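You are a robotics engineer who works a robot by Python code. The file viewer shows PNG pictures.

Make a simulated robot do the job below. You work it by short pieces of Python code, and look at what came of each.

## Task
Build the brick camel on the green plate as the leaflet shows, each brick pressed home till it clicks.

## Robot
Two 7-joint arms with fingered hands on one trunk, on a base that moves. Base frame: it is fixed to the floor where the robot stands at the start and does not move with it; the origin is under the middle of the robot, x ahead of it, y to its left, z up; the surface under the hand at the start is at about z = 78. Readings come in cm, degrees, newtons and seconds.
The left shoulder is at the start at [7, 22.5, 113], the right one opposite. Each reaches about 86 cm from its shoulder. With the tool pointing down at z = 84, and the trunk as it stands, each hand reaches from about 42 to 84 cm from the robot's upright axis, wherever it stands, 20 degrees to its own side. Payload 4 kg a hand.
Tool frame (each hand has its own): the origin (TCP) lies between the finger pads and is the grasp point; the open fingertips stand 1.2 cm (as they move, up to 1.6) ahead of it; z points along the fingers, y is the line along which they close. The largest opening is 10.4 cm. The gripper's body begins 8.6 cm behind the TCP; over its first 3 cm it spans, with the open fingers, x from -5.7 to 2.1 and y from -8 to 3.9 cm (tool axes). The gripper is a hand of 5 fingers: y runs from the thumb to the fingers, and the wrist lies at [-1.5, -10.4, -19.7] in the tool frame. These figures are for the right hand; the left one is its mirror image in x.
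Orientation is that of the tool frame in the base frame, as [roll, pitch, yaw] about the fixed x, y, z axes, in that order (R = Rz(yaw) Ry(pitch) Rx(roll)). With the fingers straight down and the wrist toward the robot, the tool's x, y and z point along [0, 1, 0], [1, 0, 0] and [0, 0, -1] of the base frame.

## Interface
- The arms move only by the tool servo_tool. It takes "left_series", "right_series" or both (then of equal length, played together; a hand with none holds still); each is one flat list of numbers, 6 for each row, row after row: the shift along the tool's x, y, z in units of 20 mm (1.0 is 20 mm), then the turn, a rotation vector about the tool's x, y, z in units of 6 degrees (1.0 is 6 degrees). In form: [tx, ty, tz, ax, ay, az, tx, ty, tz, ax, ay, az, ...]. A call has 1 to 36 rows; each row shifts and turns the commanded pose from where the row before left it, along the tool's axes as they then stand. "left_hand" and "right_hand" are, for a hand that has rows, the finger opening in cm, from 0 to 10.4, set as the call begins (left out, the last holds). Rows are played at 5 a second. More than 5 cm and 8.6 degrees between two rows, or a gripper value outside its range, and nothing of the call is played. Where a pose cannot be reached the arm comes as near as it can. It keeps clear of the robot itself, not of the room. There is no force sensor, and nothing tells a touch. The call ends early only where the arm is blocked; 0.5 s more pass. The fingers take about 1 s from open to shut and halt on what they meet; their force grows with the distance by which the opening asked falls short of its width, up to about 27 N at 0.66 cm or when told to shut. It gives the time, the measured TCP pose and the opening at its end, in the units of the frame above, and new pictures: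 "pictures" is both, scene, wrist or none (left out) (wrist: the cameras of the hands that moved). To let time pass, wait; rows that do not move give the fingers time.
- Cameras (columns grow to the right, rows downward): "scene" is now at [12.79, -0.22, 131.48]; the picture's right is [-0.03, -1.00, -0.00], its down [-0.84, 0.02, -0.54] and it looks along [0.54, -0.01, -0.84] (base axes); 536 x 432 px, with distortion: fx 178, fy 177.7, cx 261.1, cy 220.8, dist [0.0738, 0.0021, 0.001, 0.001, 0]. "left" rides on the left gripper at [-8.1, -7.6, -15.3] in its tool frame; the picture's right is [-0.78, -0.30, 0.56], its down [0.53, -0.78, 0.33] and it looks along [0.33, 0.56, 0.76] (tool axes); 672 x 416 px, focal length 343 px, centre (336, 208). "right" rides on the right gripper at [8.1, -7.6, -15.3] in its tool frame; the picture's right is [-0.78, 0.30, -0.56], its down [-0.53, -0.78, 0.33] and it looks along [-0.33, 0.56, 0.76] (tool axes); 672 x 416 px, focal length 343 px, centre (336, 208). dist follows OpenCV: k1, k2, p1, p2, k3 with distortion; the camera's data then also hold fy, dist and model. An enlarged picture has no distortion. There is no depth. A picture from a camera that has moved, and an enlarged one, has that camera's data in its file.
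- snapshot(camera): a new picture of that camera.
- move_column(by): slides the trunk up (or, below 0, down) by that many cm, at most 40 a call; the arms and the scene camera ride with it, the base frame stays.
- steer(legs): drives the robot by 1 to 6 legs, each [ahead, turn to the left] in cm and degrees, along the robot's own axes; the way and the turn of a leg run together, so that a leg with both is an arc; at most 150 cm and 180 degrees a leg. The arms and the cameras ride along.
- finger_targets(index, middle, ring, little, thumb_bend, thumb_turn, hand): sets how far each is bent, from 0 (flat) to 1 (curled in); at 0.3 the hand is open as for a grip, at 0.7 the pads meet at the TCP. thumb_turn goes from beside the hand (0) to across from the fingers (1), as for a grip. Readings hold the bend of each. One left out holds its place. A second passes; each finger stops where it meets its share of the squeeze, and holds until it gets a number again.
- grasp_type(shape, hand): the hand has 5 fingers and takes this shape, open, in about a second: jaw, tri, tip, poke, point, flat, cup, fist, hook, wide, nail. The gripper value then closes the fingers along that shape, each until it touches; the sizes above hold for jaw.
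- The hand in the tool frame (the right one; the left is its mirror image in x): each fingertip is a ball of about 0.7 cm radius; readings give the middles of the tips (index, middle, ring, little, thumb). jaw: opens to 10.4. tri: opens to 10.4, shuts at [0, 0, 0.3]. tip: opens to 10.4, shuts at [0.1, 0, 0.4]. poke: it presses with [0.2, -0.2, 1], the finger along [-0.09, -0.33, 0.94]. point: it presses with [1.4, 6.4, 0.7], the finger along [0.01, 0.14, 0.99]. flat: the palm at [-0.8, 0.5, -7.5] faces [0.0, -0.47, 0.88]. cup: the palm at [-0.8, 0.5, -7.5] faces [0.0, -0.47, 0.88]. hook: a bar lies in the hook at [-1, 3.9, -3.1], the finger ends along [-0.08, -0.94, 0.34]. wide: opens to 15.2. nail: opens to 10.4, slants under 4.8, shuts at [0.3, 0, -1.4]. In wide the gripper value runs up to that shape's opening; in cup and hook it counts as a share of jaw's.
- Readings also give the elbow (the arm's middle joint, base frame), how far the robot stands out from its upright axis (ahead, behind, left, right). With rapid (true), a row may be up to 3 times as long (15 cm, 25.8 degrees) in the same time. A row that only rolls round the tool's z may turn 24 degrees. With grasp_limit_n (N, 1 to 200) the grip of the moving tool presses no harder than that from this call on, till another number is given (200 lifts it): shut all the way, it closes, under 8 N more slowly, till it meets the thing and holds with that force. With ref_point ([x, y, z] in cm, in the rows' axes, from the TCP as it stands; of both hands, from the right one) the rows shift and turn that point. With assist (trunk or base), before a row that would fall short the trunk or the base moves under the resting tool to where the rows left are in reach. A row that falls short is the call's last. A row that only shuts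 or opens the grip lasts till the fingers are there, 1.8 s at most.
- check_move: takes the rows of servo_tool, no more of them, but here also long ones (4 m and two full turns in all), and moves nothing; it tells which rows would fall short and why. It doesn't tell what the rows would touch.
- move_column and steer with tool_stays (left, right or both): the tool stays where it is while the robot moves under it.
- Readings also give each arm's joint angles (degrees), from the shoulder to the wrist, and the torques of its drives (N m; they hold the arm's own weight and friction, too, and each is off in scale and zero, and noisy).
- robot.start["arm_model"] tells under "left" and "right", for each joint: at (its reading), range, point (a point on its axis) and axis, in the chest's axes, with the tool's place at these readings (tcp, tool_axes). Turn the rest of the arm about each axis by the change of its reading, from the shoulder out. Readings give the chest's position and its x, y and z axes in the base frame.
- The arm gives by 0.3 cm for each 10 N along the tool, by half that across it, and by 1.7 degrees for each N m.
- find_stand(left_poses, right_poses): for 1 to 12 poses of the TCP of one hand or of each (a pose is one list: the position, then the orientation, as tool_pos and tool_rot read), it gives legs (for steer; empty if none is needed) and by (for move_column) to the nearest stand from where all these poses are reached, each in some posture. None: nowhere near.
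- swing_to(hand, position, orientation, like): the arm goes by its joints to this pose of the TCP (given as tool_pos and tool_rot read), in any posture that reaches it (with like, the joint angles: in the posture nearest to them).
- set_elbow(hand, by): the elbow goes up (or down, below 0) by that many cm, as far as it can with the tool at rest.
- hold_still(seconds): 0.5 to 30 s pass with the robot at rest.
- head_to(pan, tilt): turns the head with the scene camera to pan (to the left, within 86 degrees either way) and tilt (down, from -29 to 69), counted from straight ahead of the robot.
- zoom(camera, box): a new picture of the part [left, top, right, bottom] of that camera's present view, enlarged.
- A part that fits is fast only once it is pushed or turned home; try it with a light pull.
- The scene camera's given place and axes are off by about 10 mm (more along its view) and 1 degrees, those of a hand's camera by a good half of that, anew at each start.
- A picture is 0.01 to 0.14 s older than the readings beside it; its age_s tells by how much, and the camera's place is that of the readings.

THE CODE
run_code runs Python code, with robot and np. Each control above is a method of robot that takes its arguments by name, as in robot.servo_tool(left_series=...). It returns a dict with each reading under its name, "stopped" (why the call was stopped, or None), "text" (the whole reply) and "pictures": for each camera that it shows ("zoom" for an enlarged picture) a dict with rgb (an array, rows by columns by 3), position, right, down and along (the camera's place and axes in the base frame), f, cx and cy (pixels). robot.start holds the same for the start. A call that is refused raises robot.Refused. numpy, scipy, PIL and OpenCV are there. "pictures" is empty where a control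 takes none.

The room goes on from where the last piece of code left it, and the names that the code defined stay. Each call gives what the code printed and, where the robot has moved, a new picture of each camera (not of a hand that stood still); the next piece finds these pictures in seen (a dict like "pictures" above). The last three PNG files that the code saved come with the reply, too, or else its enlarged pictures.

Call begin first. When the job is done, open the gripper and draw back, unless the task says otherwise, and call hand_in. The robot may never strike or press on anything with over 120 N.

Request:
begin()

```text
The code runs in /workdir/runs/start0.
t: 0.0
left_tool_pos: [60.5, 8.12, 109.66]
left_tool_rot: [180.0, 0.0, 89.9]
left_gripper_width: 10.37
left_shape: jaw
left_bend: [0.3, 0.3, 0.3, 0.3, 0.3, 0.97]
left_fingertips: [[-0.54, 5.77, 0.32], [1.07, 5.92, 0.41], [2.87, 5.99, 0.01], [4.25, 5.72, -1.88], [-0.01, -5.89, 0.24]]
left_joint angles: [75.9, 10.9, -36.6, 90.6, 32.9, -115.2, 40.5]
left_joint torques: [16.46, 0.64, 3.82, 4.52, -0.54, 0.48, -0.05]
left_elbow: [39.1, 27.57, 106.69]
right_tool_pos: [43.03, -31.83, 106.37]
right_tool_rot: [179.9, 0.0, 89.9]
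right_gripper_width: 10.37
right_shape: jaw
right_bend: [0.3, 0.3, 0.3, 0.3, 0.3, 0.97]
right_fingertips: [[0.6, 5.75, 0.36], [-1.11, 5.86, 0.37], [-2.79, 5.93, -0.02], [-4.28, 5.65, -1.88], [-0.01, -5.88, 0.27]]
right_joint angles: [6.7, 122.5, 5.7, 130.2, 95.7, -51.1, 48.7]
right_joint torques: [5.73, 8.49, 6.2, -3.93, -0.57, 0.52, 0.01]
right_elbow: [7.07, -50.25, 130.93]
trunk travel left (down, up): [-62.5, 31.5]
robot x, y, heading: [-0.08, 0.22, -0.0]
stands out: [68.1, 27.0, 34.8, 58.4]
chest position: [0.08, -0.04, 113.05]
chest axes: [[1.0, 0.0, -0.0002], [0.0, 1.0, 0.0001], [0.0002, -0.0001, 1.0]]
head pan, tilt: [-1.5, 57.4]
at 0 s; pictures: scene, right, left
```

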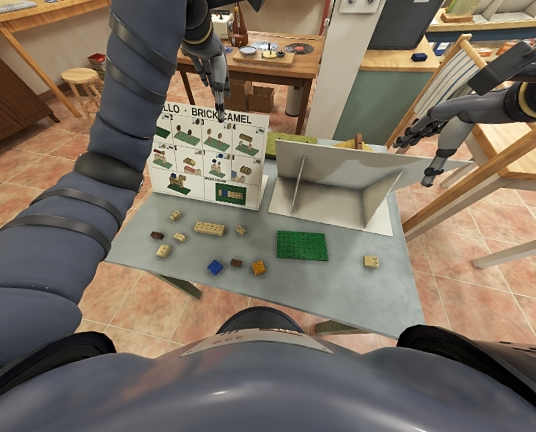

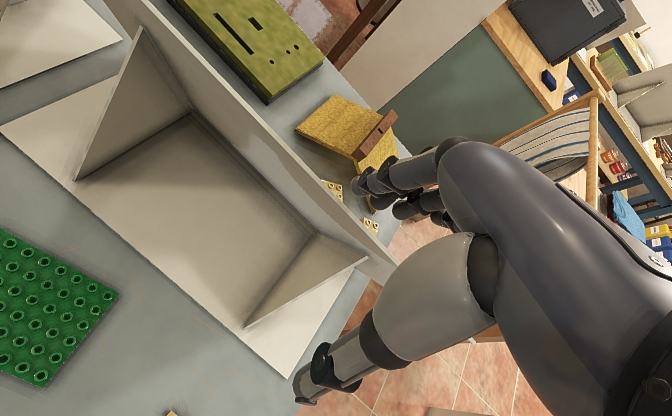

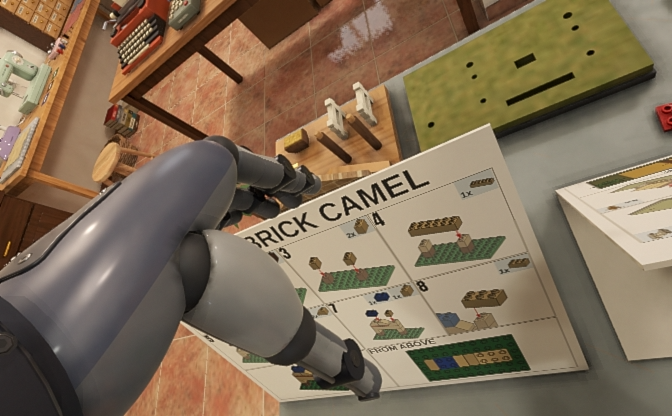

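```python
print(robot.start.keys())
r=robot.zoom(camera="scene", box=[140,95,280,215])
r=robot.zoom(camera="scene", box=[140,195,280,295])
r=robot.zoom(camera="scene", box=[260,195,400,295])
print(r['text'])
print(robot.start['arm_model'])
```

```text
dict_keys(['stopped', 'text', 't', 'left_tool_pos', 'left_tool_rot', 'left_gripper_width', 'left_shape', 'left_bend', 'left_fingertips', 'left_joint angles', 'left_joint torques', 'left_elbow', 'right_tool_pos', 'right_tool_rot', 'right_gripper_width', 'right_shape', 'right_bend', 'right_fingertips', 'right_joint angles', 'right_joint torques', 'right_elbow', 'trunk travel left (down, up)', 'robot x, y, heading', 'stands out', 'chest position', 'chest axes', 'head pan, tilt', 'pictures', 'arm_model'])
4.00 times; it has an f, cx and cy of its own
{'left': {'at': [75.9, 10.87, -36.61, 90.65, 32.94, -115.17, 40.5], 'range': [[-66.0, 170.0], [-23.0, 147.0], [-147.0, 147.0], [2.0, 144.0], [-164.0, 164.0], [-115.0, 115.0], [-172.0, 172.0]], 'point': [[6.98, 15.51, 0.01], [6.98, 22.51, 0.01], [16.41, 24.38, -2.36], [39.02, 27.56, -6.39], [43.85, 22.1, 0.63], [50.04, 9.71, 16.52], [53.35, 9.71, 12.13]], 'axis': [[0.0, -1.0, 0.0001], [0.2435, 0.0001, 0.9699], [-0.9525, -0.1885, 0.2392], [0.0015, -0.7884, -0.6152], [-0.2938, 0.5877, -0.7539], [-0.5185, -0.7605, -0.3908], [-0.6019, -0.0001, 0.7986]], 'slides': [False, False, False, False, False, False, False], 'tcp': [60.49, 8.21, -3.2], 'tool_axes': [[-0.0002, 1.0, -0.0001], [1.0, 0.0002, 0.0001], [0.0001, -0.0001, -1.0]]}, 'right': {'at': [6.73, 122.55, 5.65, 130.21, 95.71, -51.08, 48.72], 'range': [[-66.0, 170.0], [-23.0, 147.0], [-147.0, 147.0], [2.0, 144.0], [-164.0, 164.0], [-115.0, 115.0], [-172.0, 172.0]], 'point': [[6.98, -15.49, 0.01], [6.98, -22.49, 0.01], [6.36, -30.83,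 5.3], [6.85, -50.2, 18.04], [15.84, -45.62, 17.2], [32.45, -33.29, 13.14], [35.76, -33.29, 8.75]], 'axis': [[0.0, -1.0, 0.0001], [-0.9931, 0.0, -0.1174], [-0.0632, -0.8429, 0.5344], [-0.1963, 0.5355, 0.8214], [0.788, 0.5847, -0.1928], [0.6001, -0.6597, 0.4523], [0.6019, -0.0001, -0.7986]], 'slides': [False, False, False, False, False, False, False], 'tcp': [42.9, -31.79, -6.58], 'tool_axes': [[0.0, 1.0, -0.0001], [1.0, 0.0, 0.0001], [0.0001, -0.0001, -1.0]]}}
at 0 s; pictures: 002_zoom.png, 003_zoom.png, 004_zoom.png
```

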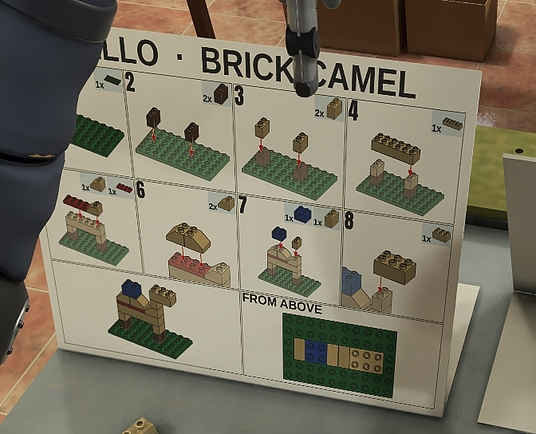

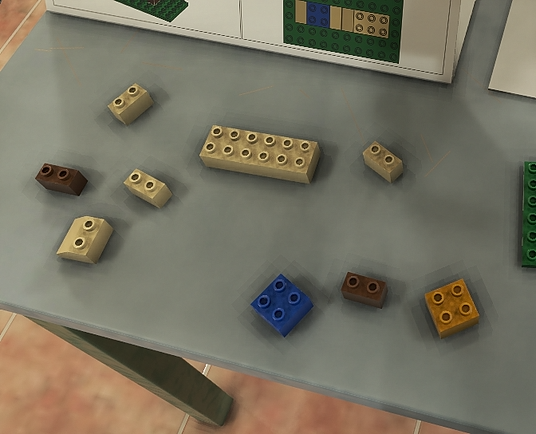

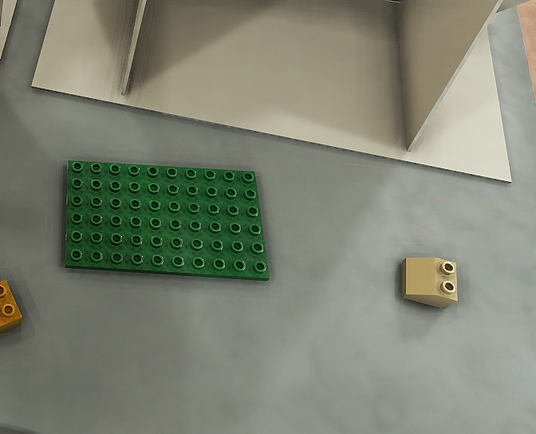

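```python
r=robot.zoom(camera="scene", box=[150,110,215,165])
r=robot.zoom(camera="scene", box=[200,110,270,165])
r=robot.zoom(camera="left", box=[300,170,600,400])
```

```text
at 0 s; pictures: 005_zoom.png, 006_zoom.png, 007_zoom.png
```

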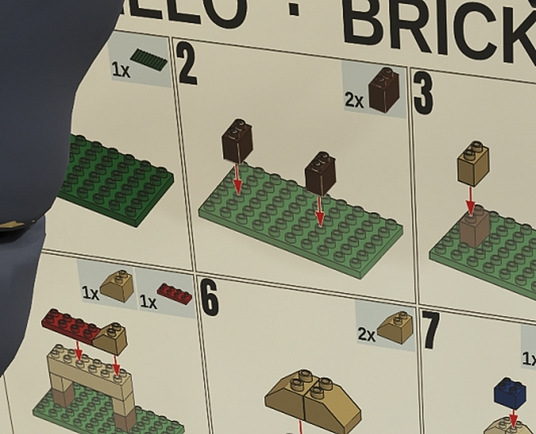

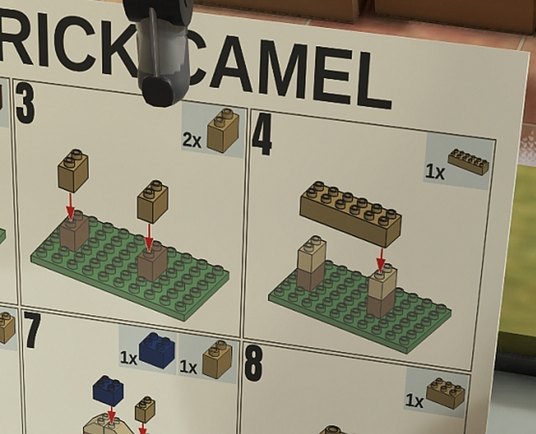

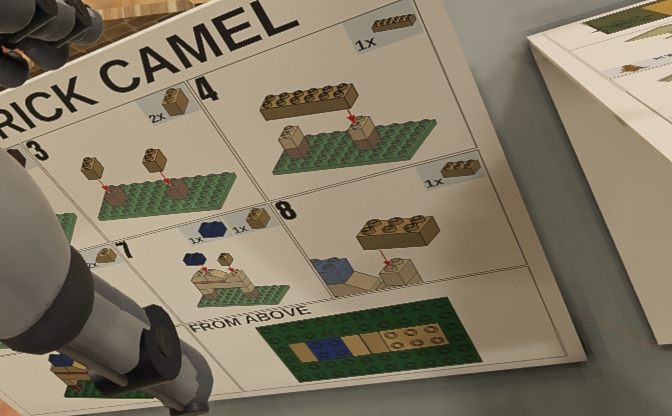

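```python
r=robot.zoom(camera="scene", box=[148,138,208,186])
r=robot.zoom(camera="scene", box=[200,143,264,183])
r=robot.zoom(camera="scene", box=[200,172,260,214])
```

```text
at 0 s; pictures: 008_zoom.png, 009_zoom.png, 010_zoom.png
```

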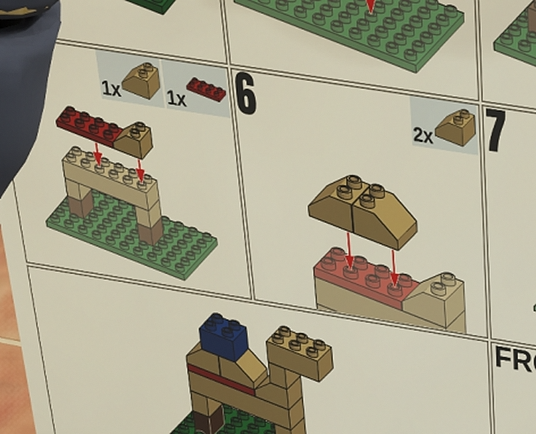

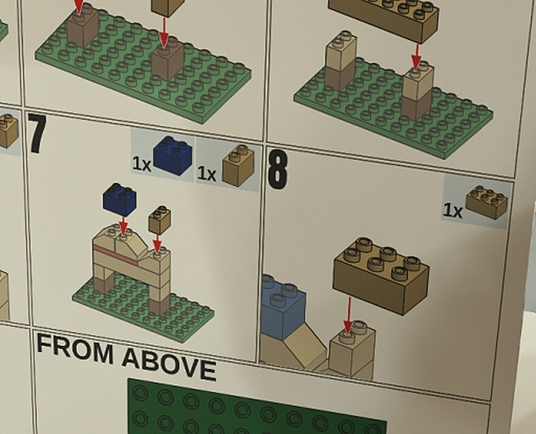

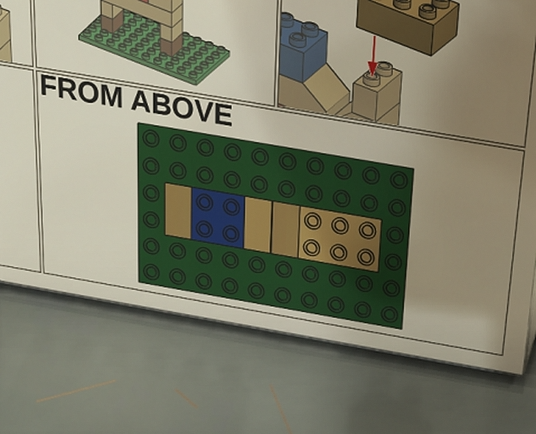

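```python
r=robot.zoom(camera="scene", box=[155,165,205,205])
r=robot.zoom(camera="right", box=[270,80,450,280])
r=robot.zoom(camera="left", box=[500,0,672,300])
```

```text
at 0 s; pictures: 011_zoom.png, 012_zoom.png, 013_zoom.png
```

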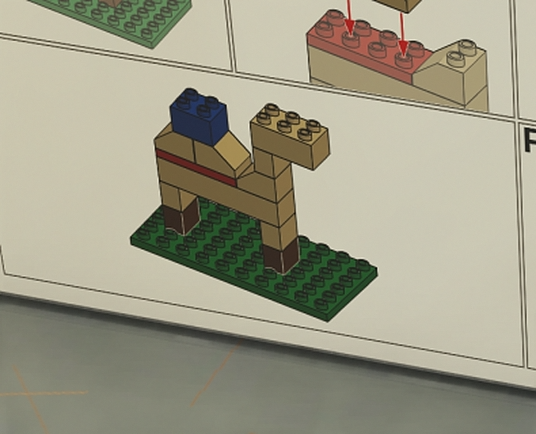

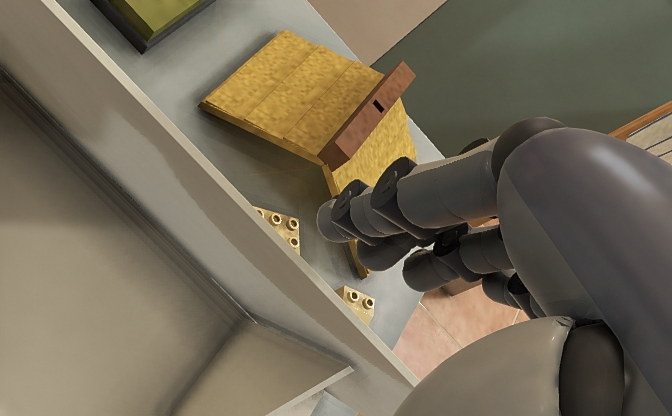

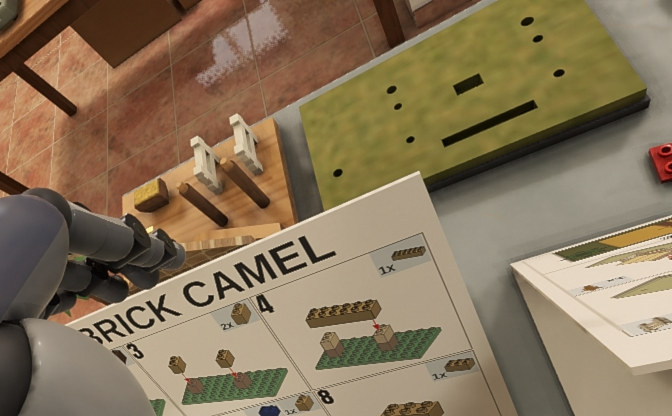

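```python
import time, cv2
from PIL import Image, ImageDraw
from scipy.spatial.transform import Rotation as Rot
from scipy.optimize import least_squares
np.set_printoptions(precision=3, suppress=True, linewidth=160)
S={'last':robot.start}
def upd(r):
    if 'left_tool_pos' in r: S['last']=r
    if r.get('stopped'): print('STOPPED:',r['stopped'])
    return r
def rpy2R(rpy): return Rot.from_euler('xyz',rpy,degrees=True).as_matrix()
def R2rpy(R): return Rot.from_matrix(R).as_euler('xyz',degrees=True)
def pose(h,r=None):
    r=r or S['last']
    return np.array(r[h+'_tool_pos'],float), rpy2R(r[h+'_tool_rot'])
print({k:(v if k!='rgb' else v.shape) for k,v in robot.start['pictures']['scene'].items()})
print({k:(v if k!='rgb' else v.shape) for k,v in robot.start['pictures']['right'].items()})
print({k:(v if k!='rgb' else v.shape) for k,v in r['pictures']['zoom'].items()})
print(r.keys())
r=upd(robot.move_column(by=28))
print(r['text'])
```

```text
{'position': array([ 12.79,  -0.22, 131.48]), 'right': array([-0.027, -1.   , -0.   ]), 'down': array([-0.843,  0.023, -0.538]), 'along': array([ 0.538, -0.014, -0.843]), 'f': 178.0, 'cx': 261.1, 'cy': 220.8, 'fy': 177.7, 'dist': array([0.074, 0.002, 0.001, 0.001, 0.   ]), 'model': 'radial', 'age_s': 0.034, 'rgb': (432, 536, 3)}
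{'position': array([ 35.28, -23.66, 121.61]), 'right': array([ 0.297, -0.776,  0.557]), 'down': array([-0.777, -0.535, -0.331]), 'along': array([ 0.555, -0.335, -0.762]), 'f': 343.4, 'cx': 336.0, 'cy': 208.0, 'age_s': 0.021, 'rgb': (416, 672, 3)}
{'position': array([ 52.74,   0.09, 124.96]), 'right': array([-0.295, -0.777, -0.556]), 'down': array([-0.777,  0.534, -0.334]), 'along': array([ 0.556,  0.333, -0.761]), 'f': 476.2, 'cx': 206.1, 'cy': 288.4, 'age_s': 0.033, 'rgb': (416, 672, 3)}
dict_keys(['stopped', 'text', '1.39 times; it has an f, cx and cy of its own', 'pictures'])
t: 4.1
left_tool_pos: [60.56, 8.23, 137.72]
left_tool_rot: [180.0, 0.0, 89.9]
left_gripper_width: 10.37
left_shape: jaw
left_bend: [0.3, 0.3, 0.3, 0.3, 0.3, 0.97]
left_fingertips: [[-0.54, 5.77, 0.32], [1.07, 5.92, 0.41], [2.87, 5.99, 0.01], [4.25, 5.72, -1.88], [-0.01, -5.89, 0.24]]
left_joint angles: [76.1, 10.8, -36.5, 90.4, 33.0, -115.2, 40.4]
left_joint torques: [17.38, 0.23, 3.63, 4.24, -0.46, 0.38, -0.07]
left_elbow: [38.94, 27.54, 134.51]
right_tool_pos: [42.96, -31.78, 134.31]
right_tool_rot: [-180.0, 0.0, 89.9]
right_gripper_width: 10.37
right_shape: jaw
right_bend: [0.3, 0.3, 0.3, 0.3, 0.3, 0.97]
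right_fingertips: [[0.6, 5.75, 0.36], [-1.11, 5.86, 0.37], [-2.79, 5.93, -0.02], [-4.28, 5.65, -1.88], [-0.01, -5.88, 0.27]]
right_joint angles: [6.7, 122.5, 5.9, 130.1, 95.9, -51.3, 48.5]
right_joint torques: [6.37, 9.09, 6.71, -3.96, -0.48, 0.46, -0.02]
right_elbow: [6.85, -50.17, 158.78]
trunk travel left (down, up): [-90.5, 3.5]
robot x, y, heading: [-0.08, 0.22, -0.0]
stands out: [68.2, 27.0, 34.7, 58.4]
chest position: [-0.02, -0.07, 140.79]
chest axes: [[1.0, 0.0, -0.0004], [0.0, 1.0, 0.0003], [0.0004, -0.0003, 1.0]]
head pan, tilt: [-1.5, 57.4]
at 4 s; pictures: scene, right, left
```

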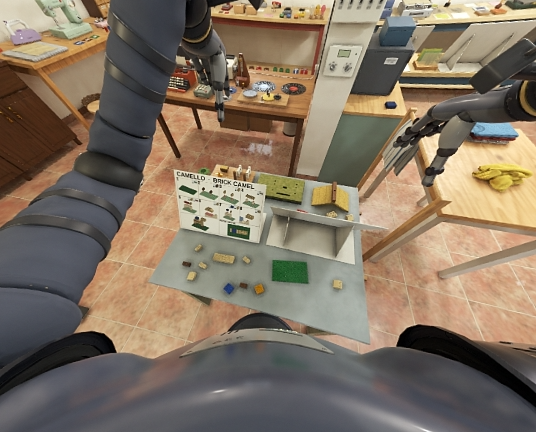

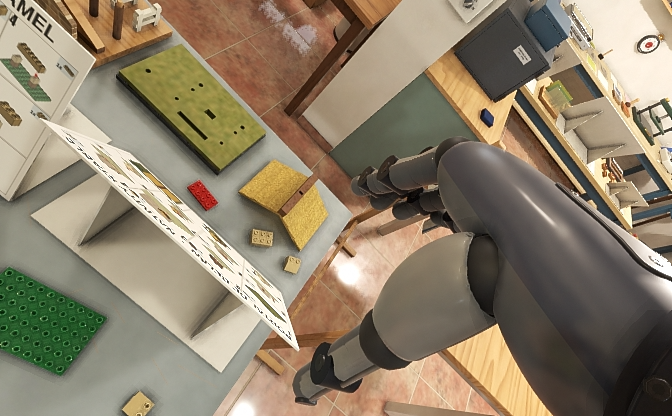

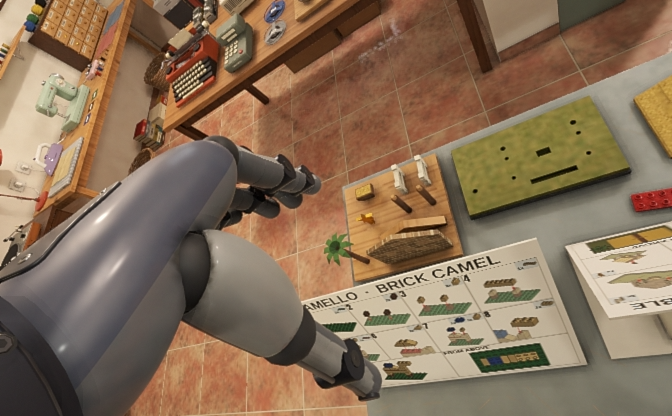

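```python
def camR(p): 
    M=np.stack([p['right'],p['down'],p['along']],1).astype(float)
    U,_,Vt=np.linalg.svd(M); return U@Vt
def Kof(p): return np.array([[p['f'],0,p['cx']],[0,p.get('fy',p['f']),p['cy']],[0,0,1.]])
def ray(p,uv):
    uv=np.array(uv,float).reshape(-1,1,2)
    d=np.array(p.get('dist',np.zeros(5)),float)
    n=cv2.undistortPoints(uv,Kof(p),d).reshape(-1,2)
    v=np.c_[n,np.ones(len(n))]@camR(p).T
    return v
def onz(p,uv,z):
    v=ray(p,uv); o=np.array(p['position'],float)
    t=(z-o[2])/v[:,2]
    return o+v*t[:,None]
def proj(p,X):
    X=np.array(X,float).reshape(-1,3)
    c=(X-np.array(p['position']))@camR(p)
    d=np.array(p.get('dist',np.zeros(5)),float)
    uv,_=cv2.projectPoints(c,np.zeros(3),np.zeros(3),Kof(p),d)
    return uv.reshape(-1,2)
def tri(obs):
    A=np.zeros((3,3));b=np.zeros(3)
    for p,uv in obs:
        v=ray(p,uv)[0];v/=np.linalg.norm(v);M=np.eye(3)-np.outer(v,v)
        A+=M;b+=M@np.array(p['position'])
    X=np.linalg.solve(A,b)
    return X
P0=robot.start['pictures']; P1=dict(seen)
print('table corners', onz(P1['scene'],[[149,281],[369,344],[358,188],[215,164]],78))
print('plate', onz(P1['scene'],[[273,260],[307,262],[308,283],[272,281]],78.6))
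print('red etc', onz(P1['right'],[[202,194],[262,237],[292,264],[138,404]],79))
print('red left cam', onz(P1['left'],[[655,200]],79))
print('stand2 top L',tri([(P0['scene'],[275,140]),(P1['scene'],[270,207]),(P1['right'],[41,119])]))
print('stand2 top R',tri([(P0['scene'],[470,162]),(P1['scene'],[390,229]),(P1['right'],[299,349])]))
print('stand1 top R',tri([(P0['scene'],[269,113]),(P1['scene'],[266,185]),(P0['left'],[490,124]),(P1['left'],[537,238])]))
print('stand2 base', onz(P0['scene'],[[268,212],[393,236]],78))
print('stand1 base', onz(P0['scene'],[[152,190],[258,211]],78))
print('bricks',onz(P0['scene'],[[175,215],[157,236],[180,237],[163,250],[210,229],[240,230],[215,267],[236,263],[258,267],[371,261]],79.5))
r=robot.zoom(camera="right", box=[160,140,340,290])
r=robot.zoom(camera="scene", box=[130,150,400,360])
r=robot.zoom(camera="scene", box=[170,165,275,245])
```

```text
table corners [[ 35.076  47.776  78.   ]
 [ 10.895 -39.082  78.   ]
 [ 86.466 -60.129  78.   ]
 [110.865  28.119  78.   ]]
plate [[ 42.299  -6.613  78.6  ]
 [ 41.012 -22.313  78.6  ]
 [ 31.692 -21.102  78.6  ]
 [ 32.813  -5.548  78.6  ]]
red etc [[ 69.832 -24.366  79.   ]
 [ 68.419 -40.115  79.   ]
 [ 66.463 -49.266  79.   ]
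 [ 32.125 -34.337  79.   ]]
red left cam [[ 70.255 -23.161  79.   ]]
stand2 top L [ 55.227  -4.896 103.392]
stand2 top R [ 45.189 -46.93  102.286]
stand1 top R [ 66.532  -3.496 103.986]
stand2 base [[ 50.716  -3.77   78.   ]
 [ 39.936 -43.892  78.   ]]
stand1 base [[62.347 40.954 78.   ]
 [51.269 -0.099 78.   ]]
bricks [[ 49.2    28.823  79.5  ]
 [ 41.095  32.513  79.5  ]
 [ 40.479  25.258  79.5  ]
 [ 36.146  29.337  79.5  ]
 [ 43.181  16.089  79.5  ]
 [ 42.506   6.063  79.5  ]
 [ 30.173  12.918  79.5  ]
 [ 31.173   6.815  79.5  ]
 [ 29.77    0.252  79.5  ]
 [ 31.064 -33.07   79.5  ]]
at 4 s; pictures: 016_zoom.png, 017_zoom.png, 018_zoom.png
```

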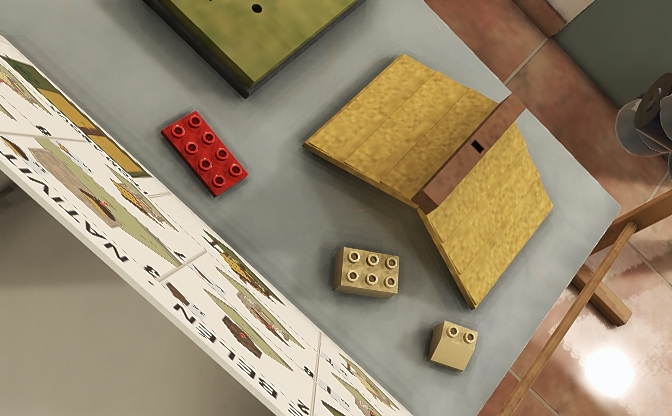

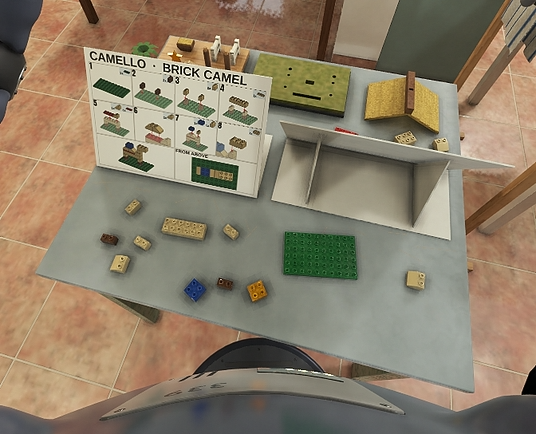

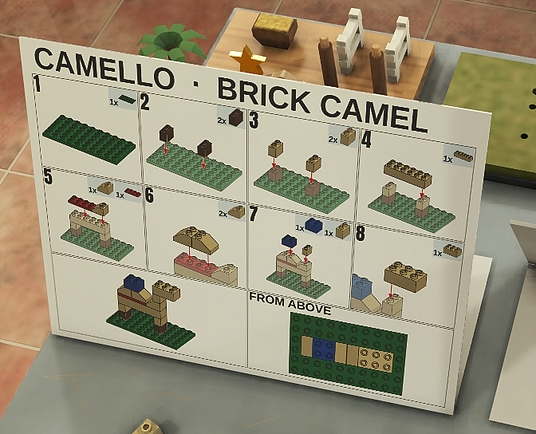

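```python
def save(p,name,scale=1):
    im=Image.fromarray(p['rgb'] if isinstance(p,dict) else p)
    if scale!=1: im=im.resize((int(im.width*scale),int(im.height*scale)),Image.LANCZOS)
    im.save(name)
H={}
for nm,pan,tilt in [('a',-60,45),('b',70,45),('c',-10,35)]:
    r=upd(robot.head_to(pan=pan,tilt=tilt)); H[nm]=r['pictures']['scene']; save(H[nm],f'head_{nm}.png',1.6)
```

```text
at 10 s; pictures: scene, head_a.png, head_b.png, head_c.png
```

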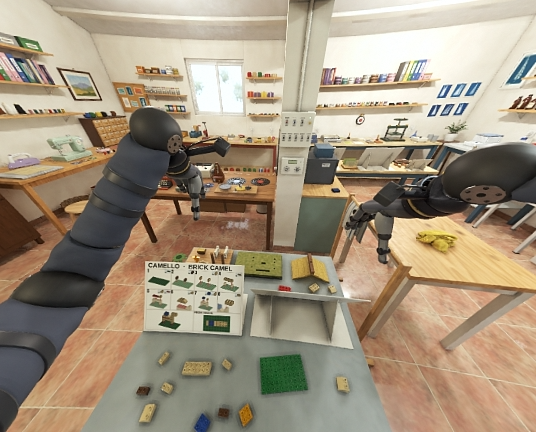

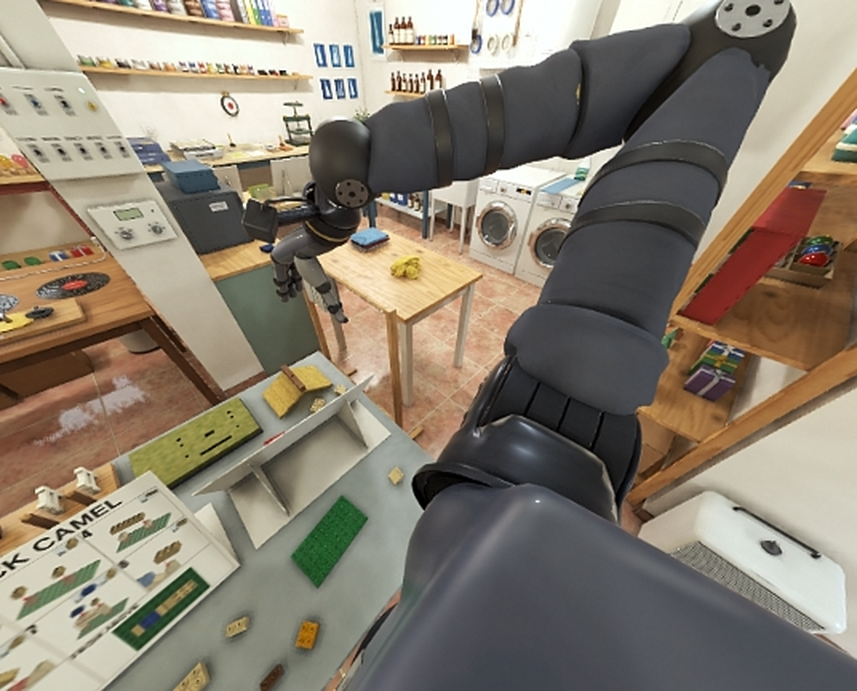

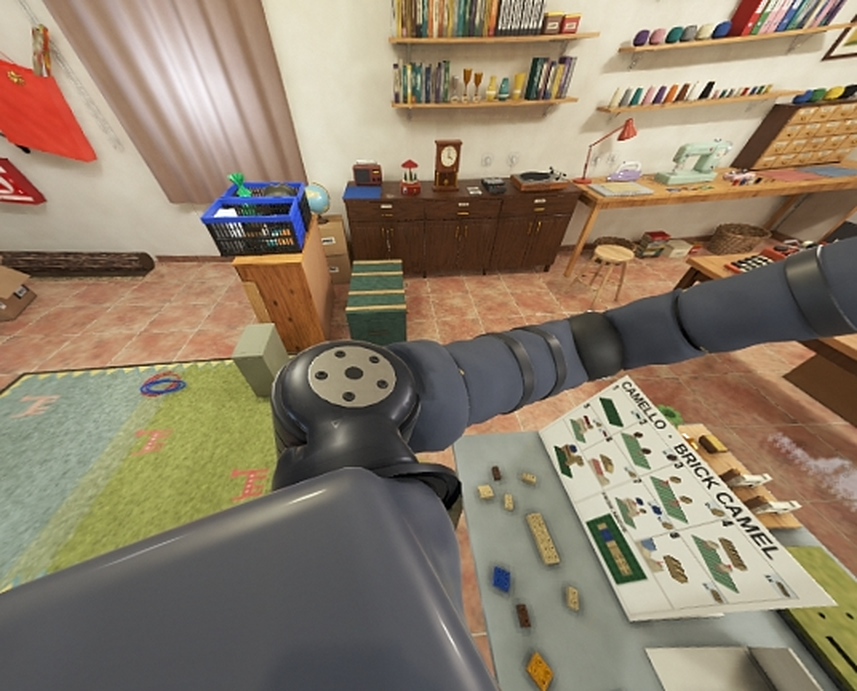

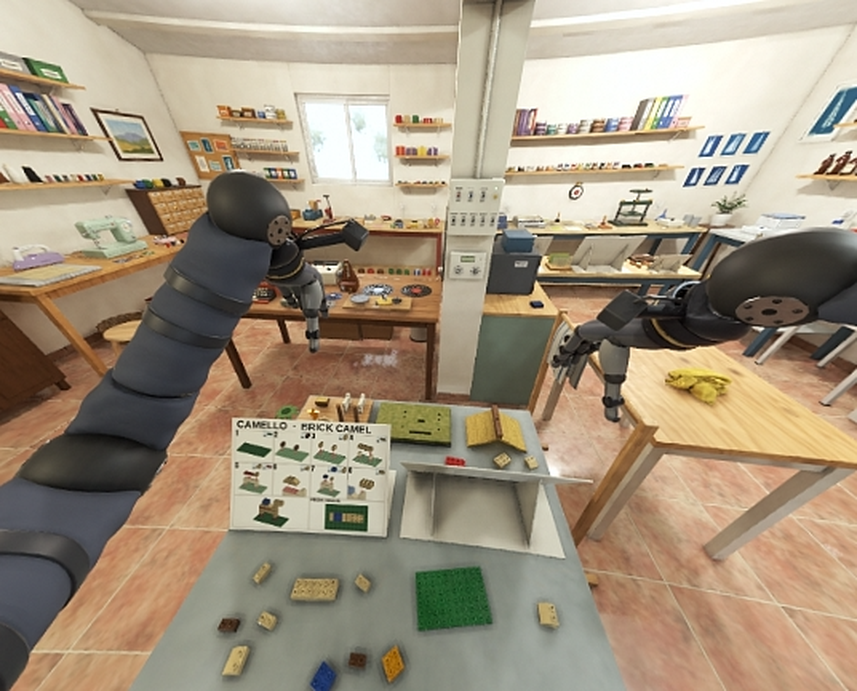

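```python
AM=robot.start['arm_model']
def fk(h,q,chest=None,full=False):
    m=AM[h]; T=np.eye(4); pts=[]
    for i in range(7):
        a=np.array(m['axis'][i],float); a/=np.linalg.norm(a); p=np.array(m['point'][i],float)
        pts.append((T@np.r_[p,1])[:3])
        Ri=Rot.from_rotvec(a*np.radians(q[i]-m['at'][i])).as_matrix()
        Ti=np.eye(4);Ti[:3,:3]=Ri;Ti[:3,3]=p-Ri@p
        T=T@Ti
    p=(T@np.r_[m['tcp'],1])[:3]; R=T[:3,:3]@np.array(m['tool_axes']).T
    pts=np.array(pts)
    if chest is not None:
        cp,cR=chest; p=cp+cR@p; R=cR@R; pts=cp+pts@cR.T
    return (p,R,pts) if full else (p,R)
def chest(r=None):
    r=r or S['last']; return np.array(r['chest position'],float), np.array(r['chest axes'],float).T
for h in ['left','right']:
    p,R,pts=fk(h,S['last'][h+'_joint angles'],chest(),True); print(p,R2rpy(R),pose(h)[0],pts[3],S['last'][h+'_elbow'])
r=upd(robot.head_to(pan=-40,tilt=30))
ims=[]
for sh in ['tip','tri','jaw']:
    r=upd(robot.grasp_type(shape=sh,hand='right'))
    print(sh,r['right_gripper_width'],r['right_bend'],r['right_fingertips'])
    for w in [5.0,3.2,1.6,0]:
        r=upd(robot.servo_tool(right_series=[0]*6,right_hand=w,pictures='wrist'))
        print('  ',w,r['right_gripper_width'],r['right_bend'],r['right_fingertips'])
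        if w==3.2:
            a=r['pictures']['right']['rgb']
            z=robot.zoom(camera='scene',box=[200,90,370,230])['pictures']['zoom']['rgb']
            save(np.hstack([a,z[:416]]),f'shape_{sh}.png')
print(r['text'])
```

```text
[ 60.456   8.196 137.714] [-179.883    0.012   90.049] [ 60.55   8.08 137.78] [ 38.997  27.474 134.508] [39.11, 27.55, 134.55]
[ 42.876 -31.876 134.381] [179.994   0.02   89.943] [ 43.02 -31.77 134.41] [  6.783 -50.263 158.807] [6.85, -50.17, 158.78]
tip 10.36 [0.3, 0.92, 0.94, 0.93, 0.3, 0.97] [[-0.04, 5.78, 0.25], [-0.88, -0.27, -4.57], [-2.52, -0.71, -5.31], [-3.67, -0.86, -5.68], [-0.01, -5.88, 0.27]]
   5.0 4.85 [0.5, 0.93, 0.95, 0.96, 0.54, 1.0] [[-0.07, 3.27, 0.46], [-0.9, -0.34, -4.76], [-2.46, -0.64, -5.49], [-3.56, -0.82, -6.12], [-0.04, -3.35, 0.43]]
   3.2 3.2 [0.58, 0.93, 0.95, 0.96, 0.57, 1.0] [[0.05, 2.28, 0.37], [-0.9, -0.34, -4.76], [-2.46, -0.64, -5.49], [-3.56, -0.82, -6.12], [-0.01, -2.37, 0.33]]
   1.6 1.41 [0.64, 0.93, 0.95, 0.96, 0.64, 1.0] [[0.07, 1.38, 0.45], [-0.9, -0.34, -4.76], [-2.46, -0.64, -5.49], [-3.56, -0.82, -6.12], [0.0, -1.66, 0.25]]
   0 0.0 [0.7, 0.94, 0.97, 0.98, 0.7, 1.0] [[0.16, 0.21, 0.45], [-0.86, -0.41, -4.89], [-2.48, -0.71, -5.81], [-3.53, -0.83, -6.41], [-0.04, -0.55, 0.31]]
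tri 9.66 [0.32, 0.34, 0.96, 0.97, 0.33, 1.0] [[0.7, 5.53, 0.37], [-0.87, 5.38, 0.46], [-2.52, -0.67, -5.71], [-3.61, -0.94, -6.27], [0.02, -5.56, 0.34]]
   5.0 5.0 [0.51, 0.51, 0.95, 0.96, 0.5, 1.0] [[0.8, 3.23, 0.41], [-0.83, 3.24, 0.37], [-2.37, -0.72, -5.48], [-3.58, -0.75, -6.25], [-0.09, -3.18, 0.26]]
   3.2 2.91 [0.58, 0.57, 0.95, 0.96, 0.59, 1.0] [[0.77, 2.16, 0.47], [-0.8, 2.33, 0.35], [-2.48, -0.67, -5.53], [-3.65, -0.75, -6.08], [-0.02, -2.33, 0.25]]
   1.6 1.46 [0.64, 0.64, 0.95, 0.96, 0.65, 1.0] [[0.75, 1.46, 0.42], [-0.83, 1.45, 0.43], [-2.48, -0.67, -5.53], [-3.64, -0.82, -6.17], [-0.04, -1.63, 0.31]]
   0 0.0 [0.71, 0.71, 0.97, 0.98, 0.7, 1.0] [[0.83, 0.17, 0.39], [-0.81, 0.22, 0.37], [-2.48, -0.7, -5.77], [-3.62, -0.83, -6.34], [0.0, -0.29, 0.18]]
jaw 9.63 [0.33, 0.34, 0.34, 0.42, 0.34, 0.98] [[0.72, 5.21, 0.48], [-1.08, 5.37, 0.42], [-2.58, 5.43, 0.15], [-4.31, 4.66, -1.39], [0.0, -5.29, 0.25]]
   5.0 4.91 [0.51, 0.51, 0.5, 0.5, 0.51, 1.0] [[0.58, 3.2, 0.39], [-1.1, 3.17, 0.37], [-2.75, 3.29, -0.01], [-4.24, 3.49, -1.24], [-0.09, -3.16, 0.31]]
   3.2 3.29 [0.58, 0.58, 0.58, 0.57, 0.57, 1.0] [[0.64, 2.24, 0.33], [-1.13, 2.23, 0.35], [-2.69, 2.29, 0.01], [-4.3, 2.6, -1.21], [-0.01, -2.44, 0.4]]
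   1.6 1.61 [0.66, 0.64, 0.63, 0.64, 0.64, 1.0] [[0.56, 1.38, 0.28], [-1.07, 1.53, 0.39], [-2.76, 1.58, 0.17], [-4.24, 1.8, -1.18], [0.13, -1.3, 0.29]]
   0 0.0 [0.7, 0.71, 0.71, 0.71, 0.7, 1.0] [[0.64, 0.28, 0.41], [-1.11, 0.23, 0.33], [-2.7, 0.42, 0.05], [-4.3, 0.53, -1.21], [-0.13, -0.3, 0.18]]
t: 30.9
left_tool_pos: [60.55, 8.07, 137.78]
left_tool_rot: [180.0, 0.0, 89.9]
left_gripper_width: 10.37
left_shape: jaw
left_bend: [0.3, 0.3, 0.3, 0.3, 0.3, 0.97]
left_fingertips: [[-0.54, 5.77, 0.32], [1.07, 5.92, 0.41], [2.87, 5.99, 0.01], [4.25, 5.72, -1.88], [-0.01, -5.89, 0.24]]
left_joint angles: [76.1, 10.8, -36.5, 90.4, 33.0, -115.3, 40.4]
left_joint torques: [16.7, 1.06, 3.52, 4.63, -0.46, 0.43, -0.06]
left_elbow: [39.11, 27.55, 134.55]
right_tool_pos: [43.01, -31.78, 134.41]
right_tool_rot: [179.9, 0.0, 89.9]
right_gripper_width: 0.0
right_shape: jaw
right_bend: [0.7, 0.71, 0.71, 0.71, 0.7, 1.0]
right_fingertips: [[0.64, 0.28, 0.41], [-1.11, 0.23, 0.33], [-2.7, 0.42, 0.05], [-4.3, 0.53, -1.21], [-0.13, -0.3, 0.18]]
right_joint angles: [6.8, 122.5, 5.9, 130.0, 96.0, -51.4, 48.5]
right_joint torques: [5.55, 8.79, 6.22, -3.86, -0.54, 0.49, 0.02]
right_elbow: [6.85, -50.17, 158.78]
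right joints allow a turn about the tool's z of: [130.0, -210.0]
trunk travel left (down, up): [-90.5, 3.5]
robot x, y, heading: [-0.08, 0.22, -0.0]
stands out: [68.1, 27.0, 34.7, 58.4]
chest position: [-0.05, -0.05, 140.79]
chest axes: [[1.0, 0.0, -0.0001], [0.0, 1.0, 0.0001], [0.0001, -0.0001, 1.0]]
head pan, tilt: [-39.9, 30.0]
at 31 s; pictures: scene, right, shape_tip.png, shape_tri.png, shape_jaw.png
```

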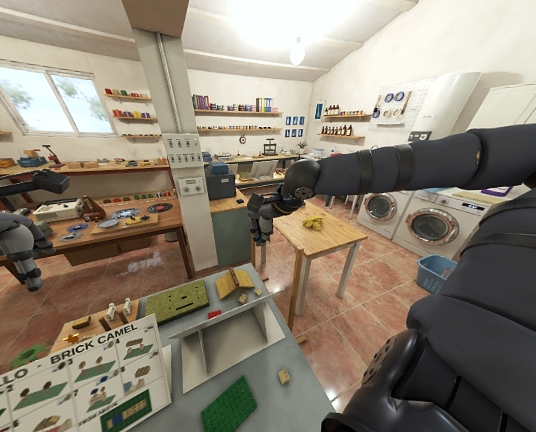

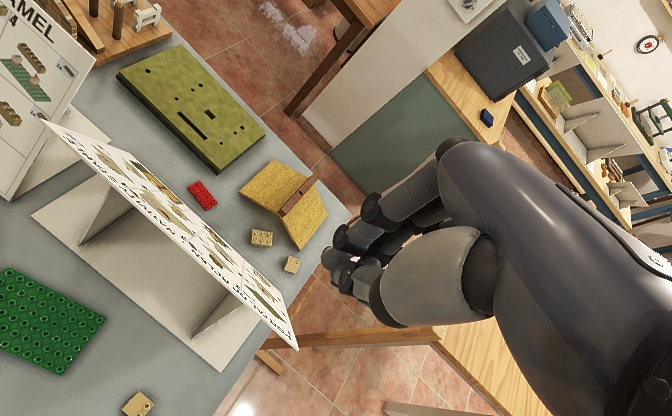

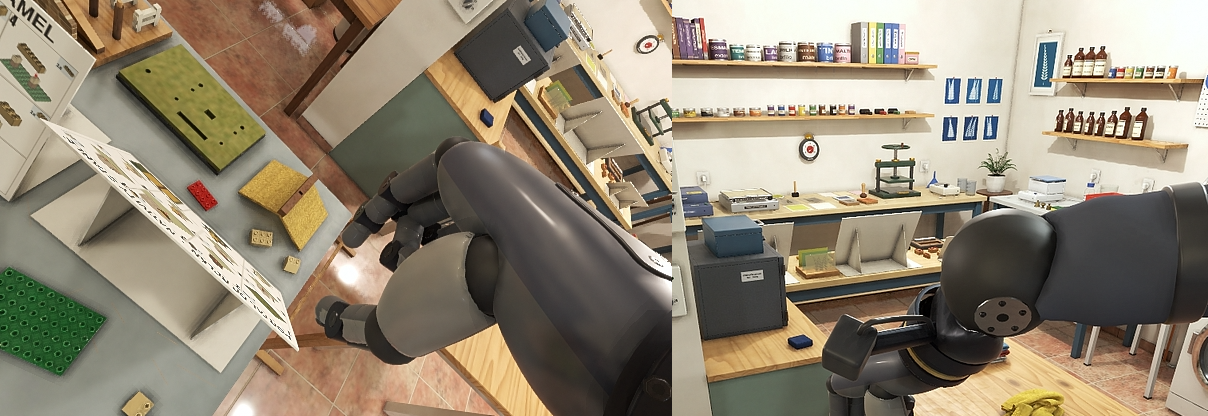

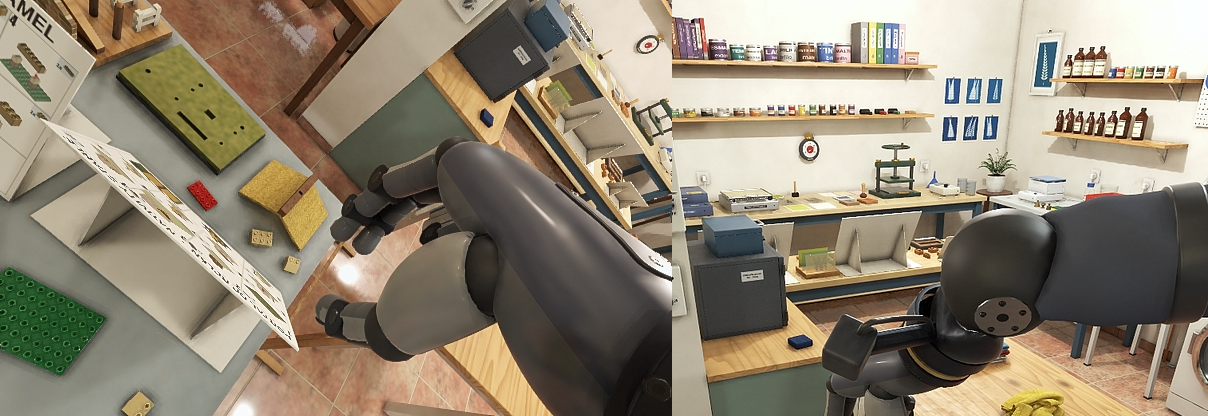

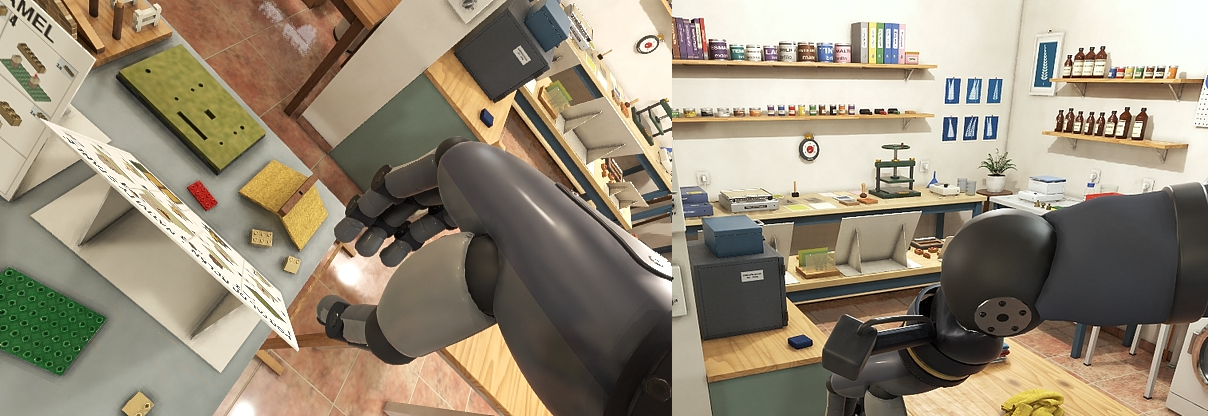

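```python
r=upd(robot.grasp_type(shape='tri',hand='right'))
r=upd(robot.grasp_type(shape='tri',hand='left'))
for nm,pan,tilt in [('d',-86,50),('e',86,50)]:
    r=upd(robot.head_to(pan=pan,tilt=tilt)); H[nm]=r['pictures']['scene']; save(H[nm],f'head_{nm}.png',1.6)
print('rail top',tri([(H['a'],[395/1.6,315/1.6]),(H['c'],[641/1.6,427/1.6]),(P0['scene'],[517,175])]))
print('rail foot',onz(H['a'],[[425/1.6,433/1.6]],0),onz(H['c'],[[597/1.6,582/1.6]],0))
print('pillar',onz(H['c'],[[438/1.6,398/1.6],[470/1.6,400/1.6]],0))
```

```text
rail top [ 69.287 -93.919  79.886]
rail foot [[ 51.354 -89.013   0.   ]] [[ 53.527 -90.18    0.   ]]
pillar [[178.712 -47.261   0.   ]
 [172.153 -72.061   0.   ]]
at 37 s; pictures: scene, right, head_d.png, head_e.png
```

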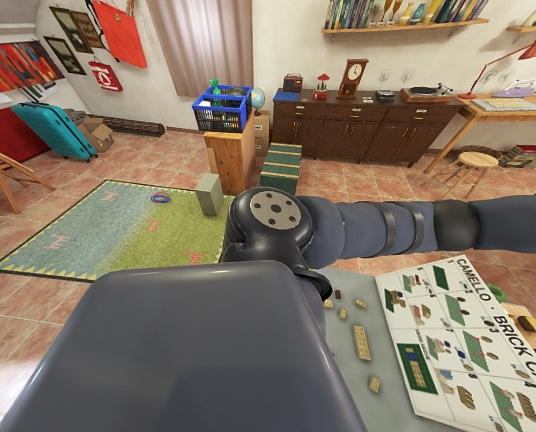

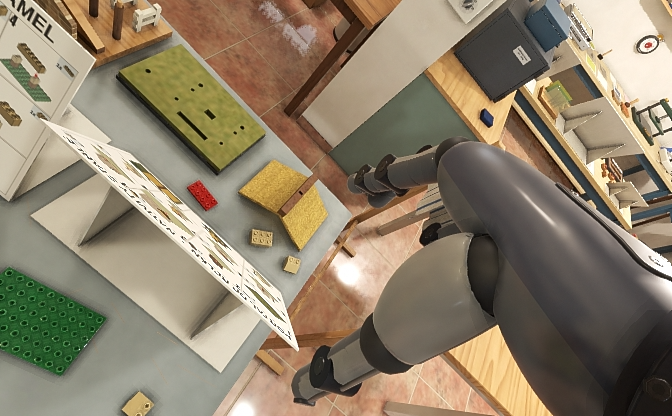

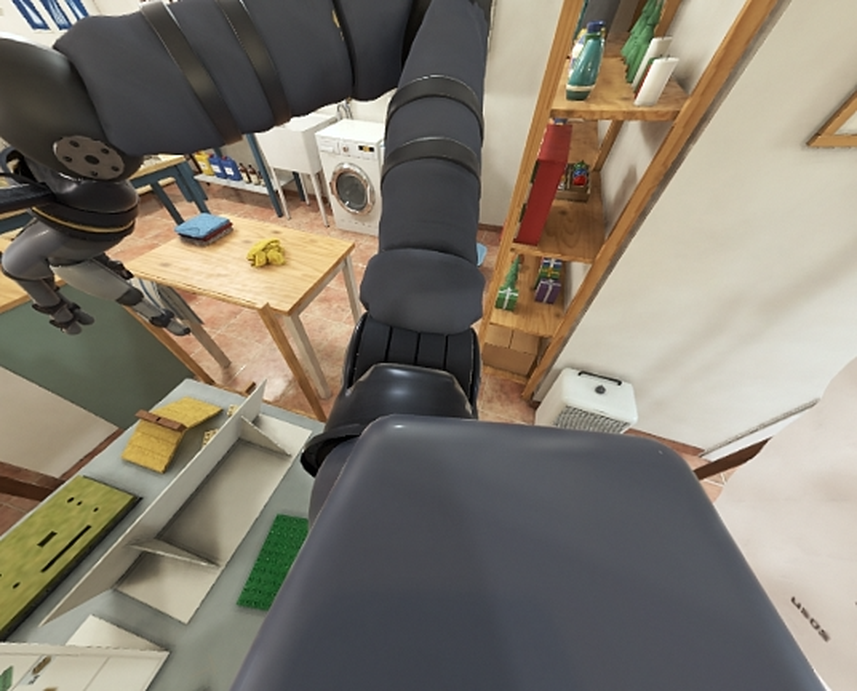

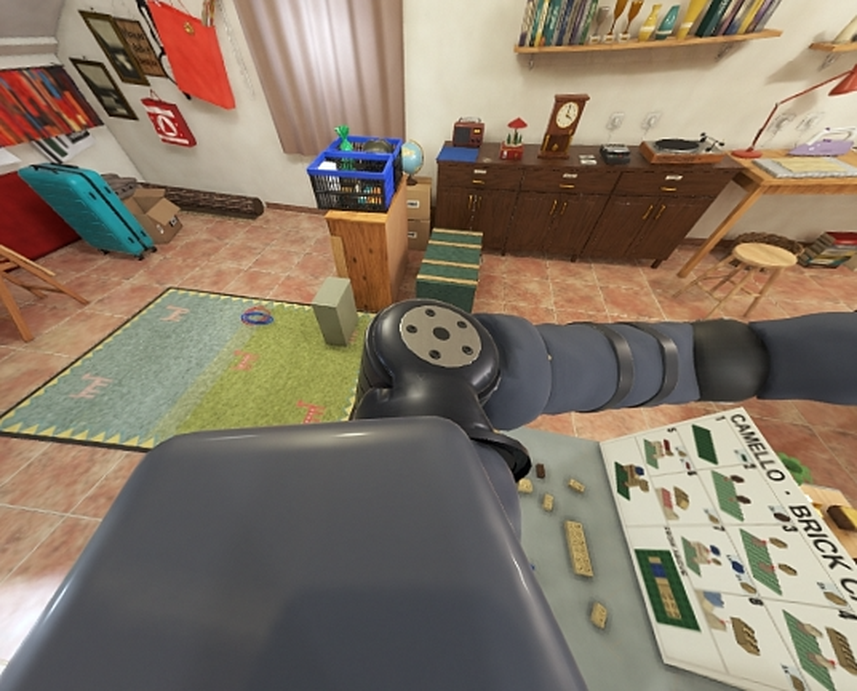

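```python
r=upd(robot.move_column(by=-18))
r=upd(robot.head_to(pan=-86,tilt=50)); H['f']=r['pictures']['scene']; save(H['f'],f'head_f.png',1.6)
print(onz(H['d'],[[700/1.6,456/1.6],[640/1.6,436/1.6],[693/1.6,475/1.6]],0))
```

```text
[[-139.911  -82.598    0.   ]
 [-115.039  -90.937    0.   ]
 [-131.137  -72.007    0.   ]]
at 43 s; pictures: scene, right, left, head_f.png
```

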